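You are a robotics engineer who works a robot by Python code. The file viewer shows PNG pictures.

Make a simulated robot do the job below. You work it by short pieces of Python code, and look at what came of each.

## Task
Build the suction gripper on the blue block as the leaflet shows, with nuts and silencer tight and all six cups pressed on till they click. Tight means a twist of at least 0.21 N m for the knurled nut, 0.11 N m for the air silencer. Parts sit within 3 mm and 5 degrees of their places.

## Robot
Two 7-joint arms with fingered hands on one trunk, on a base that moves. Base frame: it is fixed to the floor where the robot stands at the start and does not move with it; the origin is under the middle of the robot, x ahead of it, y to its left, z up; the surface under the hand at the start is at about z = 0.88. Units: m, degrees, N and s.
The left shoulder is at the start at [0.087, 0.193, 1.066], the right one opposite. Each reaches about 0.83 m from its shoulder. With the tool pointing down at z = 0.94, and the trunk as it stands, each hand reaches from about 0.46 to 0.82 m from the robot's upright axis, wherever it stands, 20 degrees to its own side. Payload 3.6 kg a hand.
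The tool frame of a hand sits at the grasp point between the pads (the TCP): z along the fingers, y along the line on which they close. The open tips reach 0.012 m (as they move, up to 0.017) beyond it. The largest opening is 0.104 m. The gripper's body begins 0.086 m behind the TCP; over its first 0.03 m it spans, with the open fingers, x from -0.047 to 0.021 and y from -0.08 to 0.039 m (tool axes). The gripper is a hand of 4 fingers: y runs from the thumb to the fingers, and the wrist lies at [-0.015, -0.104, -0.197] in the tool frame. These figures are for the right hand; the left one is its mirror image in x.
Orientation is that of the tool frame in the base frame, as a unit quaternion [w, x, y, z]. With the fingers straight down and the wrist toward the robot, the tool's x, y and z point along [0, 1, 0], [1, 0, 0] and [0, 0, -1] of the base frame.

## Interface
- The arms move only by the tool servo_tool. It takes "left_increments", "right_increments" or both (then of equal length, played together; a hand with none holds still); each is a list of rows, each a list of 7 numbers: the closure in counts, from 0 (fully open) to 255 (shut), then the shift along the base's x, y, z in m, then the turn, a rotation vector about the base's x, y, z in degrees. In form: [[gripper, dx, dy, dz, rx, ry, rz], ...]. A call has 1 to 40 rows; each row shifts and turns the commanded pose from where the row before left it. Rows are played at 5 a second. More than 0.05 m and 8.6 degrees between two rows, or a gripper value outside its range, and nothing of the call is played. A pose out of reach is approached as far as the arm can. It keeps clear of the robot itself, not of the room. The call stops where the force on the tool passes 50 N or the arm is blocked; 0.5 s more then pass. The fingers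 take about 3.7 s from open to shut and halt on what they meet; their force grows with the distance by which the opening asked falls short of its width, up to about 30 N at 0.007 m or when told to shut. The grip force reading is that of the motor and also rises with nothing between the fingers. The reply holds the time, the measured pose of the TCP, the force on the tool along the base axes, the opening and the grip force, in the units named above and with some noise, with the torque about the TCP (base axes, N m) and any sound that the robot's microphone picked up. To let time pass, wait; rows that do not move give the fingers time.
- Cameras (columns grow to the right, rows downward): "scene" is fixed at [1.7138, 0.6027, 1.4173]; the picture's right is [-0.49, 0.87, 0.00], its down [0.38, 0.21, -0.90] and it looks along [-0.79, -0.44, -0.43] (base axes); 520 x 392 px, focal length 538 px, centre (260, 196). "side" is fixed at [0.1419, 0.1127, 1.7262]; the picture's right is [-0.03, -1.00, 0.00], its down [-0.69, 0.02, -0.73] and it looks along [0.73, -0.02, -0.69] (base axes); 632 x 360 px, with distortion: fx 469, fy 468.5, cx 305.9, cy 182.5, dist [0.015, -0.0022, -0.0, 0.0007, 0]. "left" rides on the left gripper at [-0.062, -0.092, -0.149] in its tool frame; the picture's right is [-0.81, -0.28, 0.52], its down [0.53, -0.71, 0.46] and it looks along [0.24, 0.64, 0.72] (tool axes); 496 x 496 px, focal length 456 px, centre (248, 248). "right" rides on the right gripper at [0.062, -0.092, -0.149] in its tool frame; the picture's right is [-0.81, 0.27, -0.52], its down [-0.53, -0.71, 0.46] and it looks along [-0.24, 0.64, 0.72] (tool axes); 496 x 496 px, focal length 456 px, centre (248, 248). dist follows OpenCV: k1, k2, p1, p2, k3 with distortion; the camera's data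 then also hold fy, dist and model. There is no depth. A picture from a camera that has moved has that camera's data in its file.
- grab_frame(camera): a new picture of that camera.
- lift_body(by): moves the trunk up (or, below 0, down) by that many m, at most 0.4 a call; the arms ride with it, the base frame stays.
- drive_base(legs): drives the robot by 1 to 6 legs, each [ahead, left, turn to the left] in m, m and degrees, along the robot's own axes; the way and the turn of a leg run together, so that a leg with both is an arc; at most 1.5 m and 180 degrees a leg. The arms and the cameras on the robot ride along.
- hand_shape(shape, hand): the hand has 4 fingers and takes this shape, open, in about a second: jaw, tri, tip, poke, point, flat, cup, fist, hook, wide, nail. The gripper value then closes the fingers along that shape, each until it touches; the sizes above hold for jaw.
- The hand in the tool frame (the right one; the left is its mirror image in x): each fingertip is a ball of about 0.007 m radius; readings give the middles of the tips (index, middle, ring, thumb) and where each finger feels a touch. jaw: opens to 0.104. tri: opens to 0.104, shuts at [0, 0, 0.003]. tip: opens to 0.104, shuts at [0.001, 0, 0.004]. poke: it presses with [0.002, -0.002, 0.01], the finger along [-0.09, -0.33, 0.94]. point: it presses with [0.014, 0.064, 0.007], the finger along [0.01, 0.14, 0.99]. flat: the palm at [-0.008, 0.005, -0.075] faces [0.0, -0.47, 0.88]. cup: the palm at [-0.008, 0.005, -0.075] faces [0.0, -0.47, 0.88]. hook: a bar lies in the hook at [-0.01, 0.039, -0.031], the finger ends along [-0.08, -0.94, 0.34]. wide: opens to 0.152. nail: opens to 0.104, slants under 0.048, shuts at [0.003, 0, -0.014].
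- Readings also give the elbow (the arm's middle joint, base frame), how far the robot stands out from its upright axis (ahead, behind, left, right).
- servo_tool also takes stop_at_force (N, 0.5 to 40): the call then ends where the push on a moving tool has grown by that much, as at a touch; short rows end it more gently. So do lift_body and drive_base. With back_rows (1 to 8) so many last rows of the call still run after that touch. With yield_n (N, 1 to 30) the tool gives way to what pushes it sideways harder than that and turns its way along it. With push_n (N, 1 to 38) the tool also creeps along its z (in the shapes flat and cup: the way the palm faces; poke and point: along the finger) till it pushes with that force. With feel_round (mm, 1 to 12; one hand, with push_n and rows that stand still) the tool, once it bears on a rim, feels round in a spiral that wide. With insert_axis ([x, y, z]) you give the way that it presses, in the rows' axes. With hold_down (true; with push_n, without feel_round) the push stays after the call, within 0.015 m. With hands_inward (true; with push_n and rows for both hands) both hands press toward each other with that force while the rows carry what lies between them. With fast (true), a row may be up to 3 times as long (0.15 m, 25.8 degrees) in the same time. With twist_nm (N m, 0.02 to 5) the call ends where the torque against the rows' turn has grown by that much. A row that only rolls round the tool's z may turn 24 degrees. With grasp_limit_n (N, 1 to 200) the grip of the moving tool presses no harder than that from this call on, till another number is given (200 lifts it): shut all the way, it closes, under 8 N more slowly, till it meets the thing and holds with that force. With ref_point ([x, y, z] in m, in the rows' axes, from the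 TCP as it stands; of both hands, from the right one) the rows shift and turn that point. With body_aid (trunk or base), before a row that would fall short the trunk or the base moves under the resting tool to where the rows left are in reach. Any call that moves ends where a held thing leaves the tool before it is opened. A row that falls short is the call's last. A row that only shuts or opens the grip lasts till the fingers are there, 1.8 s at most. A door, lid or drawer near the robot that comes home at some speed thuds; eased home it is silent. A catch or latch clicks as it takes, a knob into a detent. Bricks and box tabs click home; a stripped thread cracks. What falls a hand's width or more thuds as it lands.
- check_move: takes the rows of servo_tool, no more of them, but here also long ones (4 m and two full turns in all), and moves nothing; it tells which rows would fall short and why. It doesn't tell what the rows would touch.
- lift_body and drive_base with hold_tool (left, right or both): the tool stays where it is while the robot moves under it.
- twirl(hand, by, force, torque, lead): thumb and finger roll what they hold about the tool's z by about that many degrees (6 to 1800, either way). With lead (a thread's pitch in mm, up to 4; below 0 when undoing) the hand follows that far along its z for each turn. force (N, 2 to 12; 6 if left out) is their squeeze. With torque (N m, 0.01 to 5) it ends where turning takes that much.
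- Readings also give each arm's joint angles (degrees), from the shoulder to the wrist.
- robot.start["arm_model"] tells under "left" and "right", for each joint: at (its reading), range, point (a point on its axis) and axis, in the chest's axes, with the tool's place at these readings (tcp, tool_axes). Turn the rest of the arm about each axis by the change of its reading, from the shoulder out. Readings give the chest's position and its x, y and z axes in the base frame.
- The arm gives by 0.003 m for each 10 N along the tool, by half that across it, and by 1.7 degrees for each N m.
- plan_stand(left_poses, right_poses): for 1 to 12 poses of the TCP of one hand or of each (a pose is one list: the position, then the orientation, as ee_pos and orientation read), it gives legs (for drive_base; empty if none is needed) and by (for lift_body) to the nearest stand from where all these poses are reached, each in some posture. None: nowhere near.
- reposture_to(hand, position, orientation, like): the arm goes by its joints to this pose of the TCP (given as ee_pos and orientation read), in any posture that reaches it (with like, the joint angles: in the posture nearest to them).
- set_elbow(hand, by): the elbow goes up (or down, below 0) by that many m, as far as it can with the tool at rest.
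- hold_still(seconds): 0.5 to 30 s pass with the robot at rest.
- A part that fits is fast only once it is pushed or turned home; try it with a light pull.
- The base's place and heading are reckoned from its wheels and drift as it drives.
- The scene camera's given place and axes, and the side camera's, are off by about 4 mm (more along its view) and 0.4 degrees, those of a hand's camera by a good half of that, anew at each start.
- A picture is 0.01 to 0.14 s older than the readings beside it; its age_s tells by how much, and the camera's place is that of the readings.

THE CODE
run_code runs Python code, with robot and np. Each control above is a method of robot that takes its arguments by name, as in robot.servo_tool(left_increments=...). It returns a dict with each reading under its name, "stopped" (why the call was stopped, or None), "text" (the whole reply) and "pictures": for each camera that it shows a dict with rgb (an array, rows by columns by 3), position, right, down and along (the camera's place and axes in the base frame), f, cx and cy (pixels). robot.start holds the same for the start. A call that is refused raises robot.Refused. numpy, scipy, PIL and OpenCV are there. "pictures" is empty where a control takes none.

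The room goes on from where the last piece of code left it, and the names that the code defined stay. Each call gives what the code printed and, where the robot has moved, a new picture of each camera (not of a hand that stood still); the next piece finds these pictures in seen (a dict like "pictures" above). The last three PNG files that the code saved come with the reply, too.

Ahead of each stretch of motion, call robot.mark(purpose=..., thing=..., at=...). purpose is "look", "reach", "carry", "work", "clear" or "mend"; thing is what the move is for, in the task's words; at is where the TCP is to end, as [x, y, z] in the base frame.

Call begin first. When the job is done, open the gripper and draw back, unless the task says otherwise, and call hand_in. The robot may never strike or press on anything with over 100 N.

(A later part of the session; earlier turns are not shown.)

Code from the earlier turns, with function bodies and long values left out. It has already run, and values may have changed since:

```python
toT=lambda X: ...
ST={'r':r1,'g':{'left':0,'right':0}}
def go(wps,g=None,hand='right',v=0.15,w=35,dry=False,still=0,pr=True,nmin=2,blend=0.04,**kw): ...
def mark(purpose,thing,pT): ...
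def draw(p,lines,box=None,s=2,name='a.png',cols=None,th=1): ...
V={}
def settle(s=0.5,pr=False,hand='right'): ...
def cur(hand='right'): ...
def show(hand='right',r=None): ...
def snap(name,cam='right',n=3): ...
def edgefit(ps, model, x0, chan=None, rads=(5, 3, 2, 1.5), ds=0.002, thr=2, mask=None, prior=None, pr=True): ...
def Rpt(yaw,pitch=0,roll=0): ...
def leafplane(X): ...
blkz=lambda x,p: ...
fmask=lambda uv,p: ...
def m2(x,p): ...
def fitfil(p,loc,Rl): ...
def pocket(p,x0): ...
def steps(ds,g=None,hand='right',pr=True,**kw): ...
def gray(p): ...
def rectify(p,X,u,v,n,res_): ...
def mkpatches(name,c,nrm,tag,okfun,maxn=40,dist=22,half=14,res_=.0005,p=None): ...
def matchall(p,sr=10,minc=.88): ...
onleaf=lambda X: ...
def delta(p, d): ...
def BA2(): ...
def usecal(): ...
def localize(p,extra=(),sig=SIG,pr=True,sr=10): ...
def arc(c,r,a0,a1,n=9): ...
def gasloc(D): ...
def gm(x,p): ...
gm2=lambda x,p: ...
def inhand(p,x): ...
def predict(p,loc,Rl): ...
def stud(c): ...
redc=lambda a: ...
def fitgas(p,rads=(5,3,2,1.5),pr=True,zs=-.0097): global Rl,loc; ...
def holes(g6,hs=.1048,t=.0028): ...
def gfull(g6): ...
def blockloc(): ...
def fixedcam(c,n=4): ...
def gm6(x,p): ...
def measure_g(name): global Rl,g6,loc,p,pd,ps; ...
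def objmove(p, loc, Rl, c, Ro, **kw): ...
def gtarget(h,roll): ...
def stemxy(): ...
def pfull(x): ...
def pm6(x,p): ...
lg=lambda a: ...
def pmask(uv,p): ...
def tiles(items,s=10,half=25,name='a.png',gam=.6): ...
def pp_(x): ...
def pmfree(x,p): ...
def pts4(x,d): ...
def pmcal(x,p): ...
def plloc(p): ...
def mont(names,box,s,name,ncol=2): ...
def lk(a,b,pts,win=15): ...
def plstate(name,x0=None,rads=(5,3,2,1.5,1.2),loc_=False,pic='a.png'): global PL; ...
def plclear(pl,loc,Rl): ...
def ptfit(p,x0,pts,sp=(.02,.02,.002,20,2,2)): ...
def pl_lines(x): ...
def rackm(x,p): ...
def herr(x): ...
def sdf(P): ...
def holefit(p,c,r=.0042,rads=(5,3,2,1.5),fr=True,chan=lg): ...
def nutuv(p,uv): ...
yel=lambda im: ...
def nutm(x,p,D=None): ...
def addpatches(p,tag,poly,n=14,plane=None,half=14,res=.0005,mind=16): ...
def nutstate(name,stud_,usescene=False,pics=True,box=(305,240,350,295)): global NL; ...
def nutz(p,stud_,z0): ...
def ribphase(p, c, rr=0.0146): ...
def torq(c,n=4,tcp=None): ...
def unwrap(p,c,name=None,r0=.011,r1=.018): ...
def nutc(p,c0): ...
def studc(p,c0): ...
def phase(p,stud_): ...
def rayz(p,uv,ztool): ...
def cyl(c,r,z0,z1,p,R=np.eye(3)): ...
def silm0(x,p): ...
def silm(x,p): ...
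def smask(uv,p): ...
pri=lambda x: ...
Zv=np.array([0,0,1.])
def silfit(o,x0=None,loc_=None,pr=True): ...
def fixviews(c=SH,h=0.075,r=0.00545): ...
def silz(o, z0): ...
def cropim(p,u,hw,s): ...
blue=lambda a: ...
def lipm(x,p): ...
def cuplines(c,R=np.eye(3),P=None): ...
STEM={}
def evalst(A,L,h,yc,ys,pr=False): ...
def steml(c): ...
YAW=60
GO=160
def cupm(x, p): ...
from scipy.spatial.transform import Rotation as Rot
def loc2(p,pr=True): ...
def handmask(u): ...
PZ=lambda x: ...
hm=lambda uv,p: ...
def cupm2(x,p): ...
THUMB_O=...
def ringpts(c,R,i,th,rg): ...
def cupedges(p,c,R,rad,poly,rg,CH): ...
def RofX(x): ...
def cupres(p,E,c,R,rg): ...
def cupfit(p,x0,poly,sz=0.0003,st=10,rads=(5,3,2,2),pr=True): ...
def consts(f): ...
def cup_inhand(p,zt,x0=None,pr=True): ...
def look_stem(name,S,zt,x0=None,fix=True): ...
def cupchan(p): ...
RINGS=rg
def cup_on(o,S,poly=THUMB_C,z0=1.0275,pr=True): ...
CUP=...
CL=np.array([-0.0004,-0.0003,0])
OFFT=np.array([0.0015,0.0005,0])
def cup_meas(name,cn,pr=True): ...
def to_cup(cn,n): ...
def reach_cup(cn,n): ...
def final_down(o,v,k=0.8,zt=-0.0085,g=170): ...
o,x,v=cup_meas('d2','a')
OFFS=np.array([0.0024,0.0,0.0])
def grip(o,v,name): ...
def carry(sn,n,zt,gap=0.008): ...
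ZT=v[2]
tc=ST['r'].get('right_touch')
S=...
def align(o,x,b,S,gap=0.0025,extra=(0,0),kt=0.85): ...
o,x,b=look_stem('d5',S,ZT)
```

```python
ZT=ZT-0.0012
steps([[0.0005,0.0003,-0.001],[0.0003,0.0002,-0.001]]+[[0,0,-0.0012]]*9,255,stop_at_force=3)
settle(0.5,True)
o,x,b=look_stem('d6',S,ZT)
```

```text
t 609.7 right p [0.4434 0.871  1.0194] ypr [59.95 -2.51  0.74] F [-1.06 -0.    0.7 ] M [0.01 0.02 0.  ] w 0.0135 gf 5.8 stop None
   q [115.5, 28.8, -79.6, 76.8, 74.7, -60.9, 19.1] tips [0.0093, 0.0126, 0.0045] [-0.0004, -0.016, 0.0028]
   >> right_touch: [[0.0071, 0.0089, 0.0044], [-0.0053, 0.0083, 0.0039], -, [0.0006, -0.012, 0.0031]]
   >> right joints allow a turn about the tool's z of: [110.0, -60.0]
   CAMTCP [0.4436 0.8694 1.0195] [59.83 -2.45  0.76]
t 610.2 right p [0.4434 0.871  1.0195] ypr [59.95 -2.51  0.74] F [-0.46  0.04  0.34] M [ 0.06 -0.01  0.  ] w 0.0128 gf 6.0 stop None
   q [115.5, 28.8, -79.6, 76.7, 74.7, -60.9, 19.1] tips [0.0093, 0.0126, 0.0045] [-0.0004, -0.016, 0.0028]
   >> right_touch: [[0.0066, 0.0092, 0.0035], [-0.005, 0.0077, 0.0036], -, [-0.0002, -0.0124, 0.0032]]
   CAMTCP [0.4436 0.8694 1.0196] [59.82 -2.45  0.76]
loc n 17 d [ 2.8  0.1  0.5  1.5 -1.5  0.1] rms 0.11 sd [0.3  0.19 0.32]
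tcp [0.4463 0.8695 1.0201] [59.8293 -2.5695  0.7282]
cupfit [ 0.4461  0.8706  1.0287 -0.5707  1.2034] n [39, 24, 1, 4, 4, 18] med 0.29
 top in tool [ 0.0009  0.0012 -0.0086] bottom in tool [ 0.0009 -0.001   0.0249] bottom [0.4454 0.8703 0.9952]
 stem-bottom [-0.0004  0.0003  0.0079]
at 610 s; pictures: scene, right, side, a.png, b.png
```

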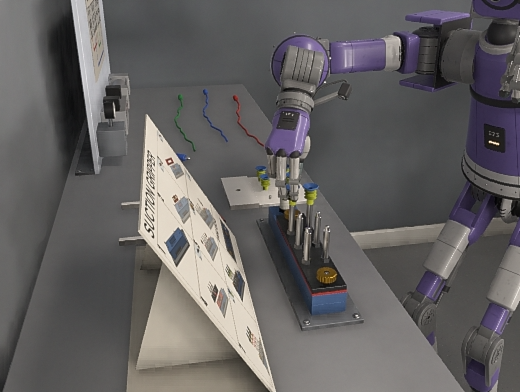

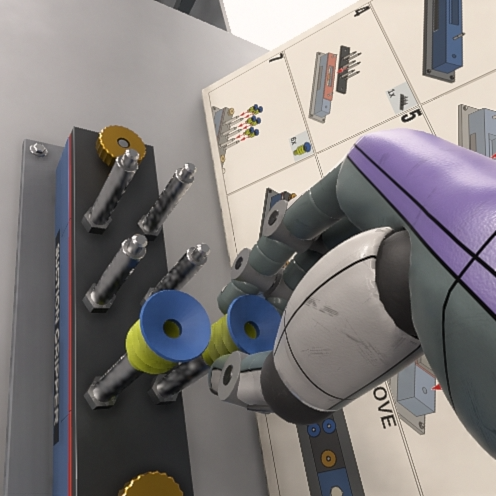

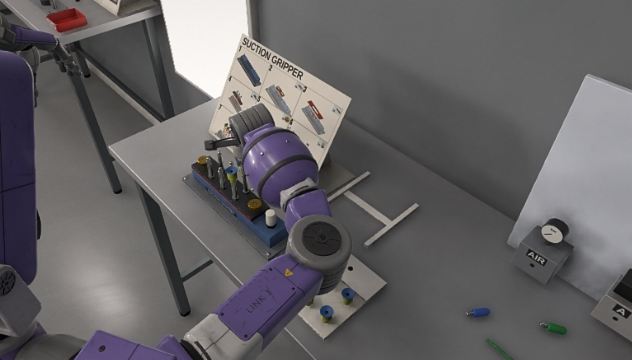

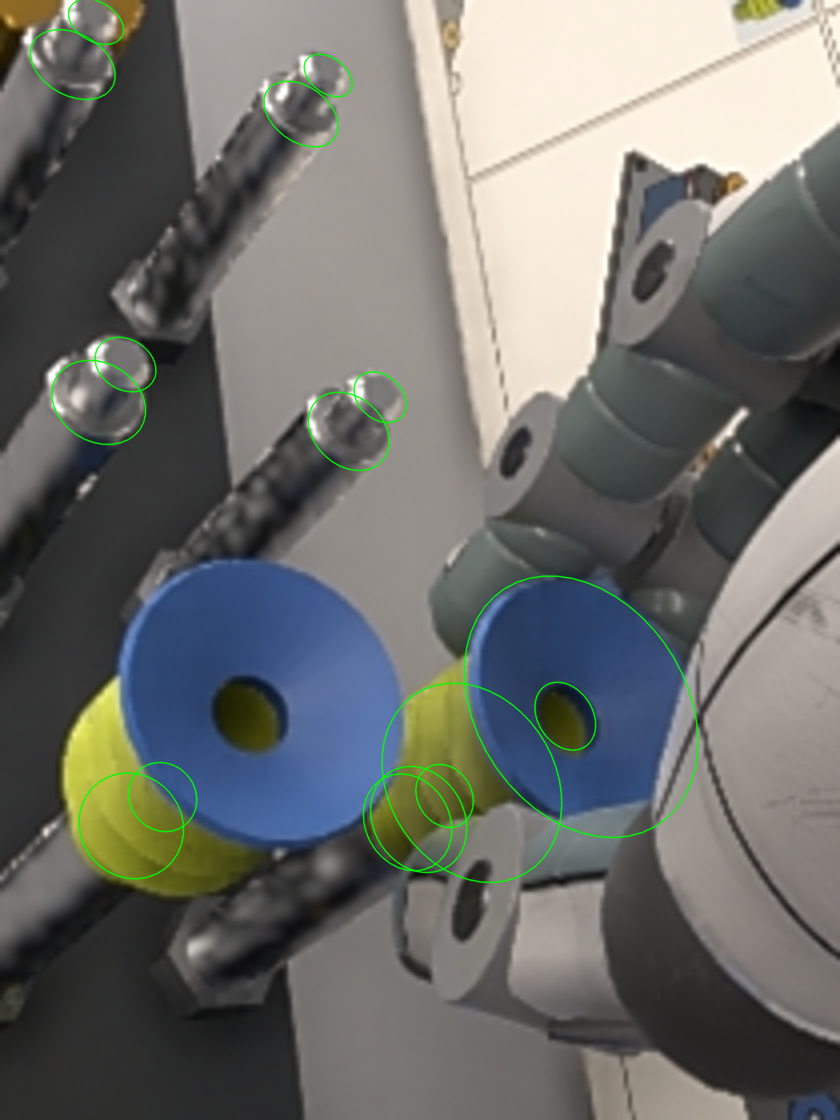

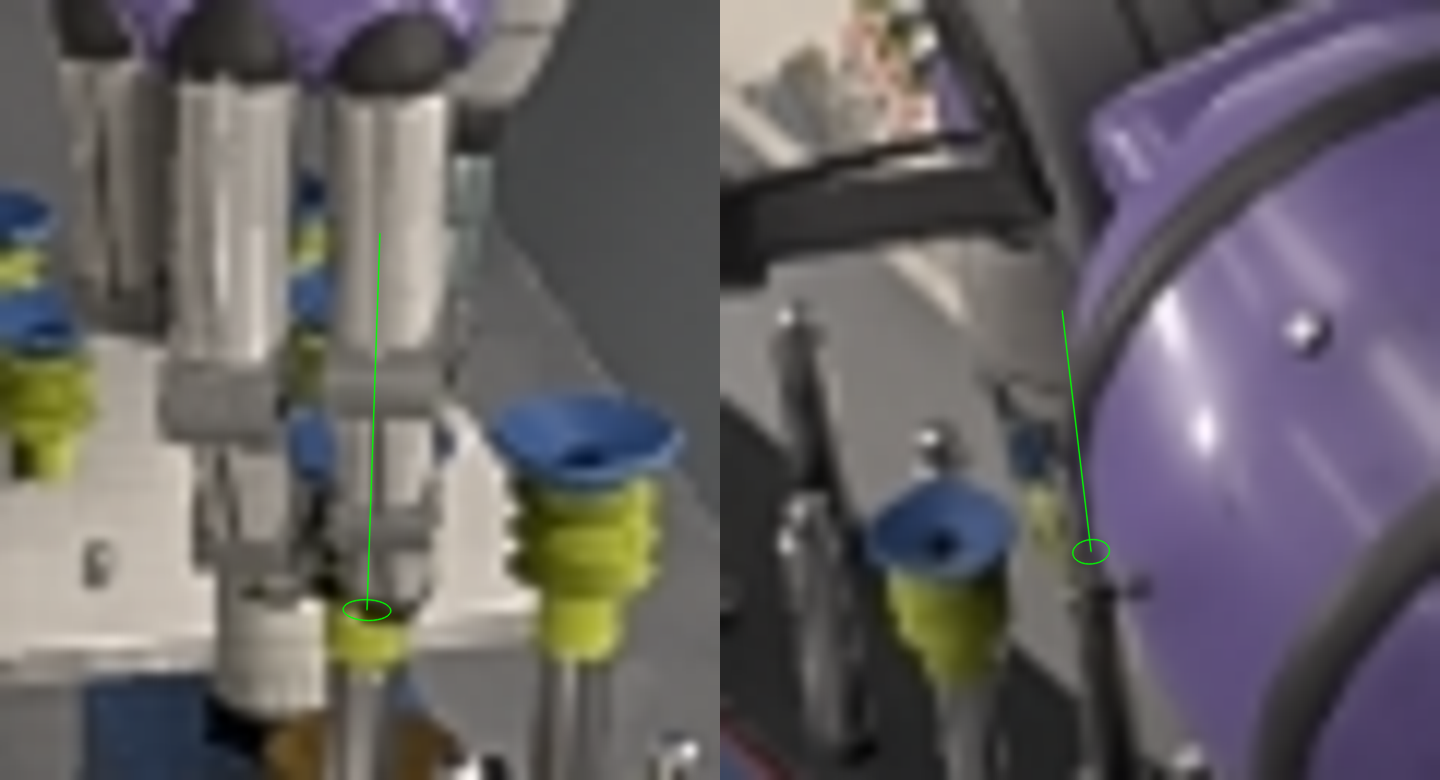

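```python
def FT():
    f=np.array(ST['r']['right_force']); return toT(f)-toT(np.zeros(3))
def heard(): return ST['r'].get('heard')
def press(n,S,first=0.006,gl=18,fmax=17):
    mark('work','suction cup %d'%n,S+Zv*0.015)
    steps([[0,0,0]],255,grasp_limit_n=gl,pr=False)
    k=max(2,int(round(first/0.0015)))
    steps([[0,0,-first/k]]*k,255,pr=False); tot=first
    while True:
        F=FT(); print(round(tot*1000,1),F.round(1),heard(),ST['r']['right_fingertips'][3],ST['r']['stopped'])
        if heard(): return True
        if F[2]>fmax or np.hypot(F[0],F[1])>5 or tot>0.0135 or ST['r']['stopped']: return False
        steps([[0,0,-0.001]],255,pr=False); tot+=0.001
def pull():
    F=FT(); up=max(F[2],0)/1600+0.002
    k=max(2,int(round(up/0.003)))
    steps([[0,0,up/k]]*k+[[0,0,0]]*2,255,grasp_limit_n=9,pr=False); tot=up
    for i in range(4):
        F=FT(); print('pull',round(tot*1000,1),F.round(1),heard(),ST['r']['stopped'])
        if F[2]<-2.5: return True
        d=min(0.003,(F[2]+3.5)/1700); steps([[0,0,d/2]]*2+[[0,0,0]]*2,255,pr=False); tot+=d
    return False
ok=press(2,S)
if ok: print('holds',pull())
p=snap('d7'); o=loc2(p); t,R=o['tcp']; print(t); x=cup_on(o,S); print(R.T@(x[:3]-t)); show()
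```

```text
6.0 [-0.  -1.7  8.1] None [0.001, -0.0143, 0.0028] None
7.0 [-0.6 -0.1  8.7] None [0.0017, -0.0164, 0.0031] None
8.0 [-0.5 -1.8  9.4] None [0.0017, -0.0164, 0.0031] None
9.0 [-0.3 -1.3 10.3] snap [0.0017, -0.0164, 0.0031] None
pull 8.4 [-0.3 -0.5 -0.9] None None
pull 10.0 [-1.   0.9 -3.5] None None
holds True
loc n 17 d [ 2.2 -0.4  0.2  3.3 -0.9 -1. ] rms 0.11 sd [0.31 0.19 0.32]
[0.4457 0.8692 1.0191]
cup_on [ 0.4448  0.8708  1.0277 -0.5409 -0.3107] 80 0.2311492288929814
[ 0.0017  0.0013 -0.0085]
t 615.2 right p [0.4433 0.8708 1.0191] ypr [60.02 -2.28  0.84] F [-0.3   1.01 -3.73] M [ 0.01 -0.01 -0.01] w 0.0118 gf 9.0 stop None
   q [115.3, 28.9, -79.3, 77.1, 74.3, -61.1, 19.4] tips [0.0093, 0.0126, 0.0045] [-0.0001, -0.0172, 0.0023]
   >> right_touch: [[0.0074, 0.0089, 0.004], [-0.0062, 0.008, 0.0039], -, [0.0001, -0.011, 0.0027]]
   >> right joints allow a turn about the tool's z of: [110.0, -60.0]
   CAMTCP [0.4435 0.8696 1.0189] [59.87 -2.35  0.64]
at 615 s; pictures: scene, side
```

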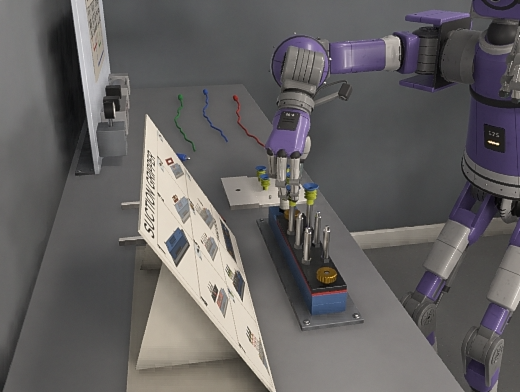

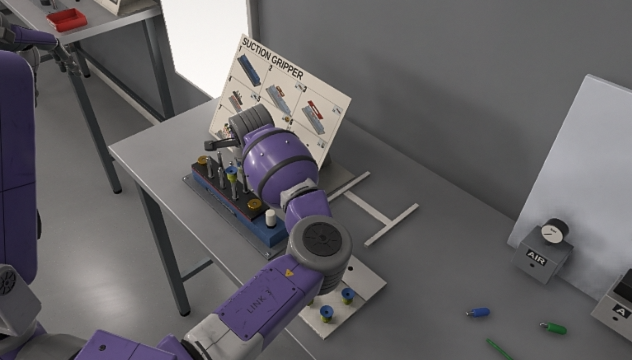

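```python
ZC=0.9212; CL=np.array([-0.0002,0.0001,0])
for k in CUP: CUP[k]=CUP[k]+np.array([-0.0006,-0.0003,0.0012])
PZ=lambda x:np.array([(x[2]-ZC)/1e-5,x[3]/0.01,x[4]/0.01])
def cup_meas(name,cn,pr=True):
    p=snap(name)
    try:
        o=loc2(p,pr)
        if np.linalg.norm(o['tcp'][0]-p['tcp'][0]-OFFT)>0.003: print('loc odd'); o=p
    except Exception as e:
        print('no loc'); o=p
    t,R=o['tcp']
    x=edgefit([o],cupm,np.r_[(t+R@CL)[:2],ZC,0,0],rads=(10,7,5,3,2),prior=PZ,mask=hm,pr=False)
    x=cupfit(o,x,THUMB_O,sz=1e-5,st=0.01,pr=pr)
    xf=cupfit(o,x,THUMB_O,sz=0.005,st=0.01,pr=False)
    v=R.T@(x[:3]-t); print('tcp',t,'cup in tool',v,'free z',xf[2])
    draw(o,cuplines(x[:3],np.eye(3),[tuple(RINGS[i]) for i in (0,1,4,5)]),(160,240,330,450),4,'a.png')
    return o,x,v
def release(n):
    mark('clear','suction cup %d'%n,cur()[0]+Zv*0.04)
    steps([[0,0,0]],GO)
release(2)
F=FT()
if np.linalg.norm(F)<2.5 and not ST['r'].get('right_touch'):
    reach_cup('d',3)
    o,x,v=cup_meas('e1','d')
```

```text
t 616.6 right p [0.4421 0.8702 1.0208] ypr [60.02 -2.28  0.84] F [-0.29  0.32 -1.24] M [-0.01 -0.01 -0.02] w 0.037 gf 0.1 stop None
   q [115.4, 28.8, -79.2, 77.0, 74.4, -61.1, 19.2] tips [0.0086, 0.0263, 0.0045] [0.0, -0.0283, 0.0032]
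   >> right joints allow a turn about the tool's z of: [110.0, -60.0]
   CAMTCP [0.4426 0.8694 1.0206] [59.93 -2.49  0.74]
t 620.5 right p [0.3654 0.5692 0.9176] ypr [59.96  0.09 -0.07] F [-0.66  0.31 -1.  ] M [0.01 0.01 0.01] w 0.0374 gf 0.1 stop None
   q [95.2, 84.9, -79.5, 123.3, 75.2, -45.1, 11.3] tips [0.009, 0.0273, 0.0038] [0.0, -0.0283, 0.0032]
   >> right joints allow a turn about the tool's z of: [140.0, -190.0]
   CAMTCP [0.3662 0.5688 0.9169] [59.9   0.13 -0.07]
loc n 2 d [ 3.9  1.7  0.8  0.7 -0.6 -0.4] rms 0.02 sd [2.26 1.86 0.86]
cupfit [ 0.3698  0.5711  0.9212  0.     -0.0001] n [56, 24, 0, 5, 19, 20] med 0.23
tcp [0.3702 0.5705 0.9176] cup in tool [ 0.0006  0.0003 -0.0036] free z 0.9194185534357098
at 621 s; pictures: scene, right, side, a.png
```

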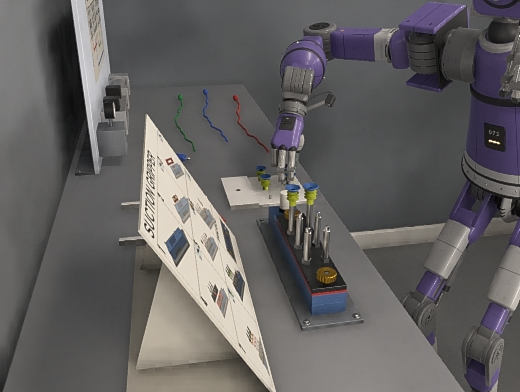

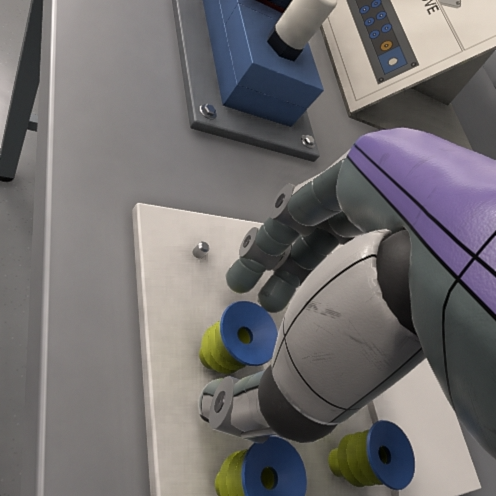

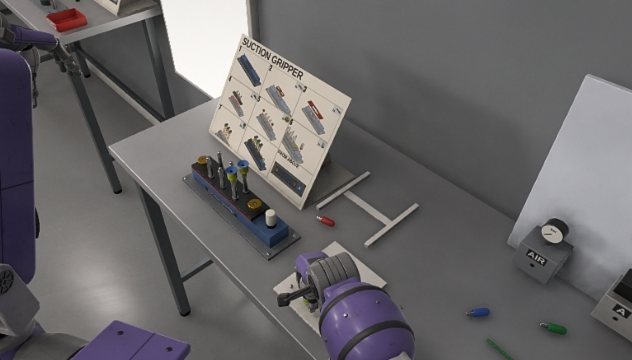

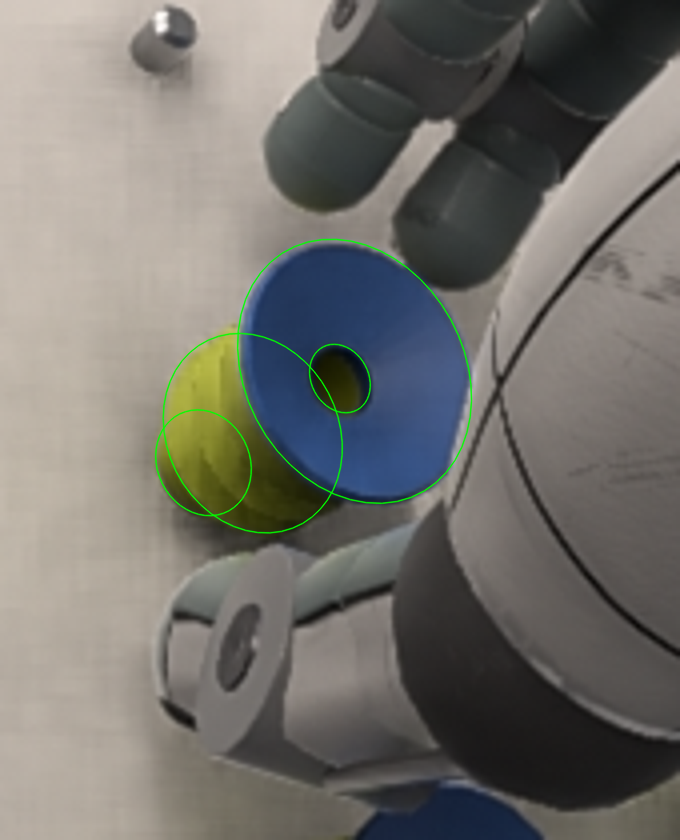

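```python
final_down(o,v,zt=-0.0095)
o,x,v=cup_meas('e2','d')
```

```text
loc n 2 d [ 2.6 -1.2  0.3  0.6 -0.2 -2.6] rms 0.04 sd [2.22 1.84 0.8 ]
cupfit [ 0.3681  0.5698  0.9212  0.     -0.0001] n [50, 24, 0, 6, 24, 23] med 0.2
tcp [0.3677 0.569  0.9132] cup in tool [-0.0001  0.0009 -0.008 ] free z 0.9208406439252939
at 622 s; pictures: scene, right, side, a.png
```

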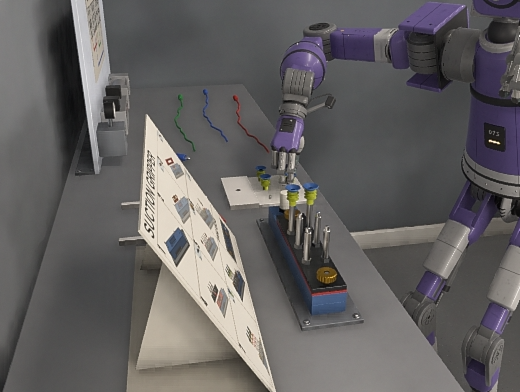

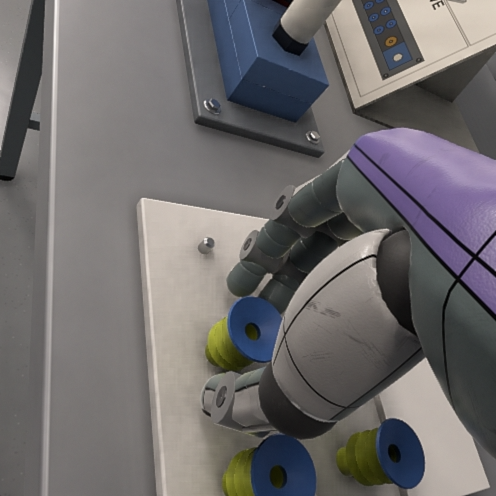

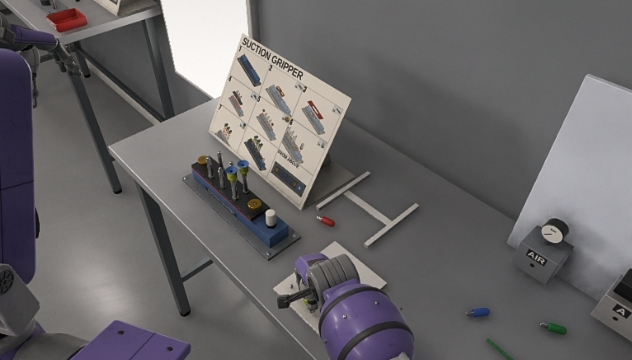

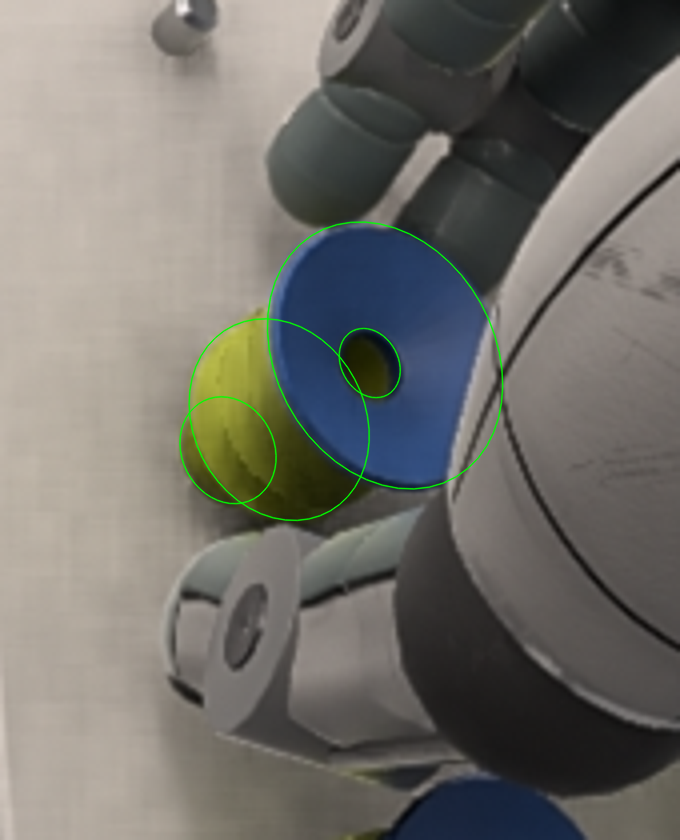

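```python
def grip(o,zt,name):
    steps([[0,0,0]],255,grasp_limit_n=6,pr=False)
    for i in range(4):
        tc=ST['r'].get('right_touch')
        if tc and all(tc[j] is not None for j in (0,1,3)) and ST['r']['right_grasp_force']>4: break
        settle(0.5)
    show()
    p=snap(name); return cup_inhand(p,zt)
def carry(sn,n,x,b,gap=0.008):
    S=STEM[sn]; t,R=V[sorted(V,key=lambda k:V[k]['r']['t'])[-1]]['tcp']
    rv=-np.array([x[3]-0.1,x[4]-0.15,0])*0.85
    if np.linalg.norm(rv)<0.8: rv*=0
    Rc=Rot.from_rotvec(np.radians(rv)).as_matrix(); R1=Rc@R
    hv=S-OFFS+Zv*gap+Rc@(t-b)
    t,R=cur()
    wps=[(t+[0,0,0.07],R),(np.array([t[0]+(hv[0]-t[0])*0.7,0.78,1.070]),R1),(np.r_[hv[:2],1.078],R1),(hv,R1)]
    mark('carry','suction cup %d'%n,S+Zv*0.0165)
    go(wps,255,v=0.15); settle(0.5)
def held():
    tc=ST['r'].get('right_touch'); return bool(tc) and all(tc[i] is not None for i in (0,1,3))
ZT=-0.0084
x,b=grip(o,ZT,'e3')
if held() and abs(x[3:]).max()<4:
    S=STEM['mi']; carry('mi',3,x,b)
    o,x,b=look_stem('e4',S,ZT)
```

```text
t 623.7 right p [0.3665 0.571  0.913 ] ypr [59.96  0.09 -0.07] F [ 0.09  0.01 -0.04] M [ 0.02 -0.01 -0.02] w 0.0153 gf 5.8 stop None
   q [94.6, 84.7, -79.8, 123.1, 74.3, -44.3, 11.6] tips [0.0089, 0.0146, 0.0039] [-0.0008, -0.0151, 0.003]
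   >> right_touch: [[0.0052, 0.0111, 0.0041], [-0.0065, 0.0109, 0.0041], -, [-0.0002, -0.009, 0.0033]]
   >> right joints allow a turn about the tool's z of: [140.0, -190.0]
   CAMTCP [0.3652 0.5703 0.9124] [59.96  0.02 -0.16]
cupfit [ 0.3672  0.5735  0.9209 -3.5694  1.3384] n [42, 24, 1, 4, 12, 17] med 0.16
 top in tool [-0.0001  0.0037 -0.0084] bottom in tool [-0.0004  0.0016  0.025 ] bottom [0.3664 0.5714 0.8874]
t 627.9 right p [0.4103 0.9184 1.0357] ypr [59.86 -3.07  0.6 ] F [-0.24 -0.58  0.8 ] M [-0.05  0.   -0.01] w 0.015 gf 6.2 stop None
   q [115.4, 21.2, -75.5, 75.5, 69.1, -65.3, 24.3] tips [0.0089, 0.0146, 0.0039] [-0.0008, -0.0151, 0.003]
   >> right_touch: [[0.0053, 0.011, 0.0038], [-0.0059, 0.0099, 0.0044], -, [0.0001, -0.0096, 0.0026]]
   >> right joints allow a turn about the tool's z of: [100.0, -60.0]
   CAMTCP [0.411  0.9164 1.0359] [60.   -3.01  0.56]
loc n 15 d [ 2.6  0.2  0.9  2.2 -1.9 -1.3] rms 0.06 sd [0.41 0.33 0.4 ]
tcp [0.4135 0.9165 1.037 ] [59.9213 -3.2079  0.5477]
cupfit [ 0.415   0.9186  1.0454 -0.5847  0.2803] n [41, 24, 1, 4, 12, 16] med 0.19
 top in tool [-0.0001  0.003  -0.0082] bottom in tool [-0.0005  0.0007  0.0252] bottom [0.4148 0.9183 1.0119]
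 stem-bottom [-0.0013  0.002  -0.0087]
at 628 s; pictures: scene, right, side, a.png, b.png
```

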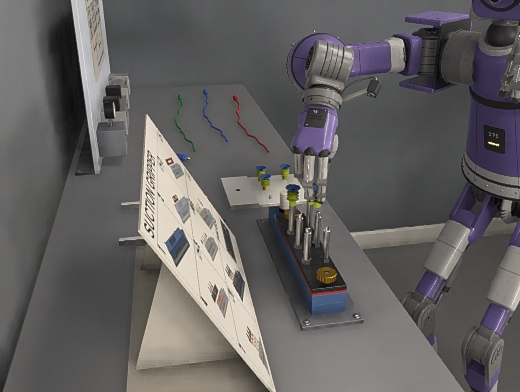

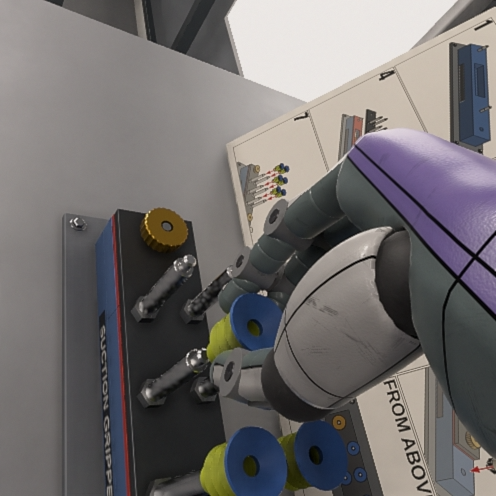

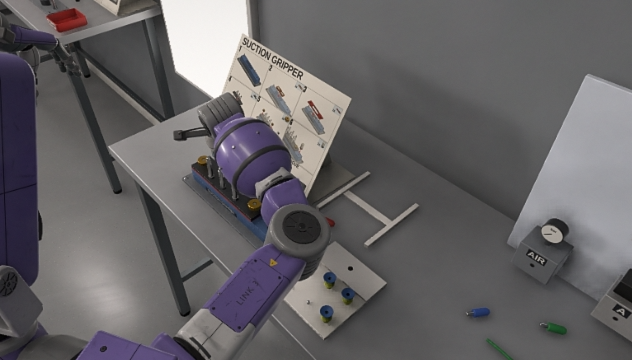

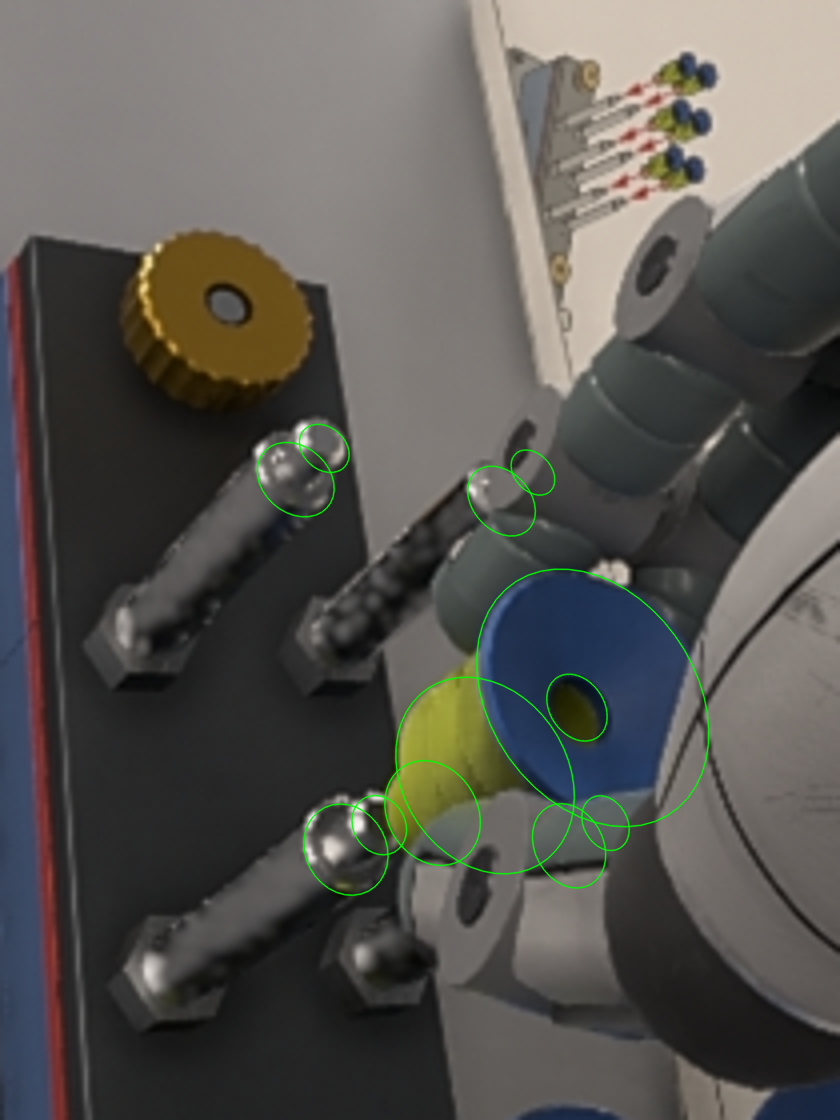

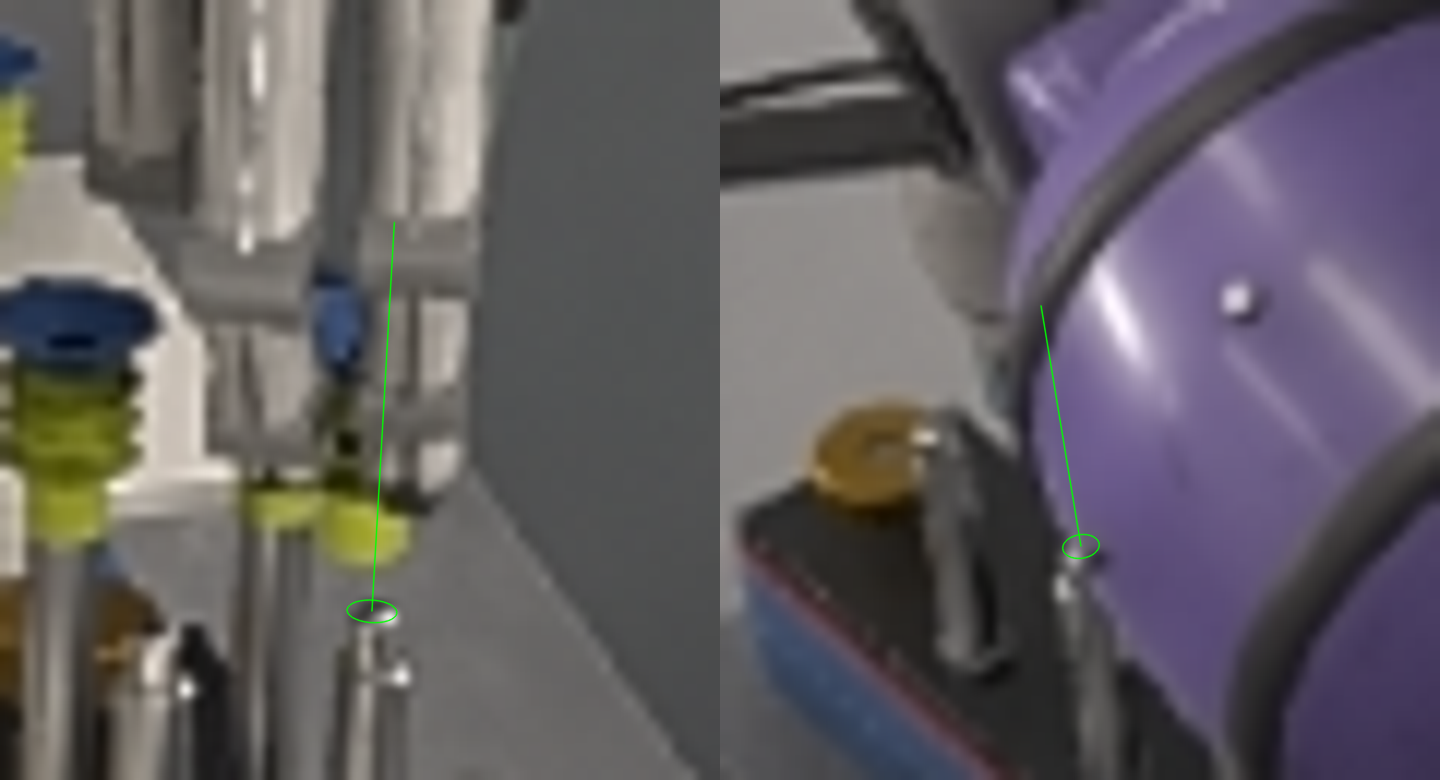

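```python
align(o,x,b,S,extra=(0.0003,0.0))
o,x,b=look_stem('e5',S,ZT)
```

```text
move [-0.001   0.002  -0.0062] [ 0. -0. -0.]
loc n 15 d [ 2.6 -0.4  0.4  1.3 -0.1  0.5] rms 0.04 sd [0.46 0.32 0.38]
tcp [0.4132 0.9184 1.0302] [60.0186 -3.2615  0.604 ]
cupfit [0.4148 0.9199 1.0385 1.391  0.6342] n [39, 24, 1, 3, 13, 17] med 0.22
 top in tool [-0.0005  0.0026 -0.0082] bottom in tool [-0.0002  0.0012  0.0252] bottom [0.4144 0.9207 1.005 ]
 stem-bottom [-0.0009 -0.0004 -0.0019]
at 630 s; pictures: scene, right, side, a.png, b.png
```

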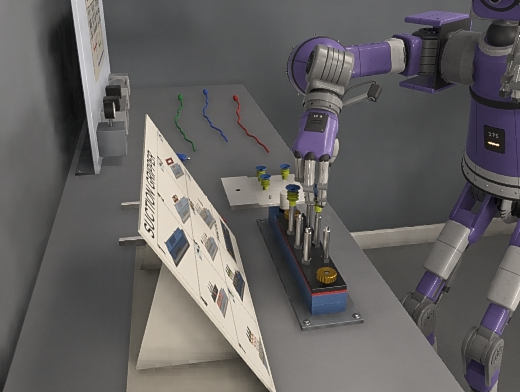

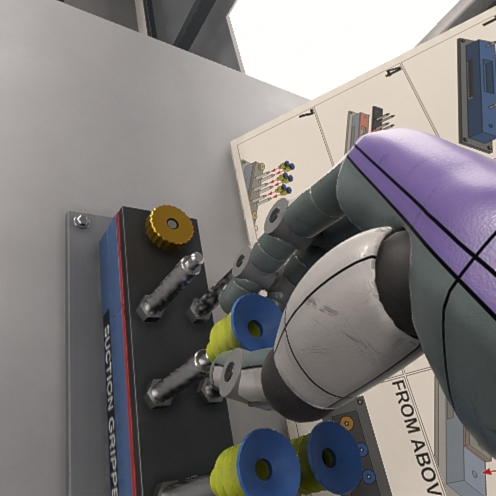

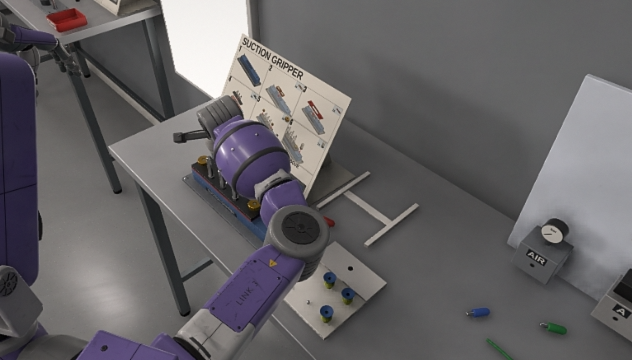

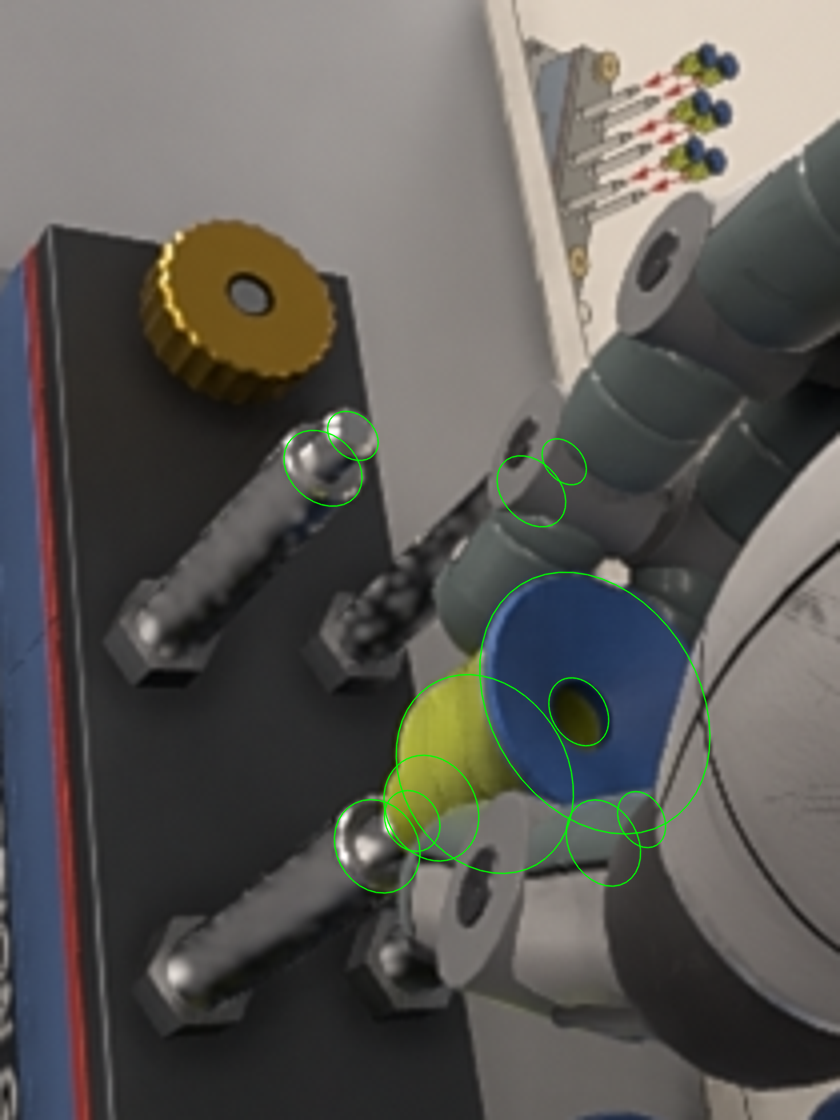

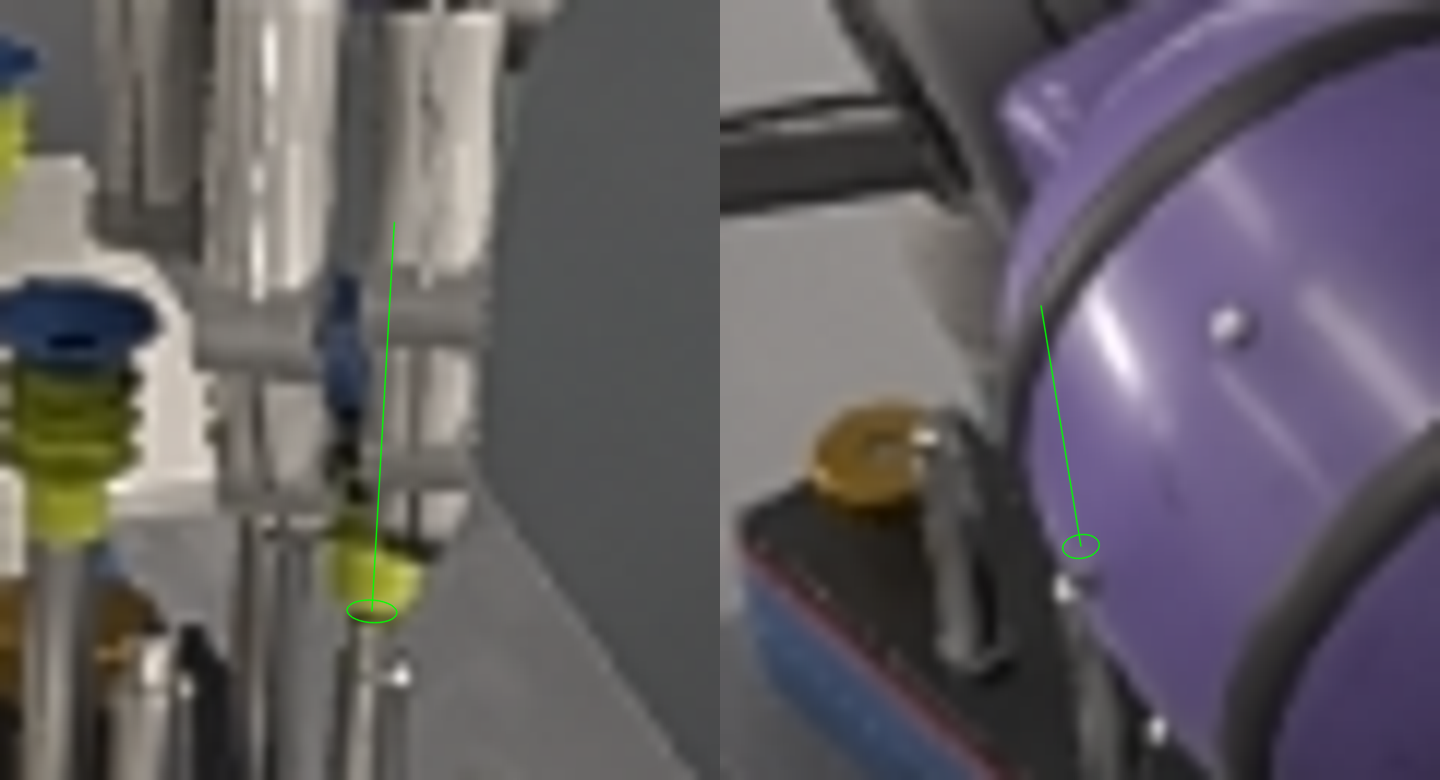

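```python
steps([[-0.0002,0,-0.001]]+[[0,0,-0.0012]]*7,255,stop_at_force=3)
settle(0.5,True)
o,x,b=look_stem('e6',S,ZT); xx=cup_on(o,S,z0=1.029)
```

```text
t 631.7 right p [0.4082 0.9208 1.021 ] ypr [59.94 -3.23  0.59] F [ 0.06  0.22 -0.3 ] M [0.02 0.06 0.01] w 0.0154 gf 6.3 stop None
   q [113.8, 21.2, -75.9, 75.9, 67.6, -64.1, 25.0] tips [0.0087, 0.0137, 0.0048] [-0.0002, -0.0159, 0.0034]
   >> right_touch: [[0.005, 0.0103, 0.0045], [-0.0062, 0.0096, 0.0043], -, [0.0006, -0.0104, 0.0031]]
   >> right joints allow a turn about the tool's z of: [100.0, -60.0]
   CAMTCP [0.4099 0.9183 1.02  ] [59.88 -3.15  0.6 ]
t 632.2 right p [0.4083 0.9208 1.0212] ypr [59.94 -3.23  0.59] F [ 0.05  0.05 -0.1 ] M [ 0.02 -0.01  0.01] w 0.0154 gf 5.8 stop None
   q [113.8, 21.1, -75.9, 75.9, 67.7, -64.1, 25.0] tips [0.0087, 0.0137, 0.0048] [-0.0002, -0.0159, 0.0034]
   >> right_touch: [[0.0048, 0.0091, 0.0036], [-0.0061, 0.01, 0.0041], -, [0.0005, -0.0102, 0.0032]]
   CAMTCP [0.41   0.9184 1.0201] [59.89 -3.15  0.59]
loc n 15 d [ 2.3  0.   1.   1.4 -1.6  1.1] rms 0.06 sd [0.47 0.32 0.37]
tcp [0.4123 0.9184 1.0212] [59.9585 -3.2623  0.5485]
cupfit [0.4139 0.9199 1.0295 1.6537 0.6357] n [39, 24, 0, 3, 12, 17] med 0.19
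 top in tool [-0.0006  0.0025 -0.0083] bottom in tool [-0.0001  0.0013  0.0252] bottom [0.4135 0.9208 0.9961]
 stem-bottom [ 0.     -0.0006  0.0071]
cup_on [0.4137 0.9198 1.0297 1.0411 0.5054] 98 0.21351343474892298
at 632 s; pictures: scene, right, side, a.png, b.png
```

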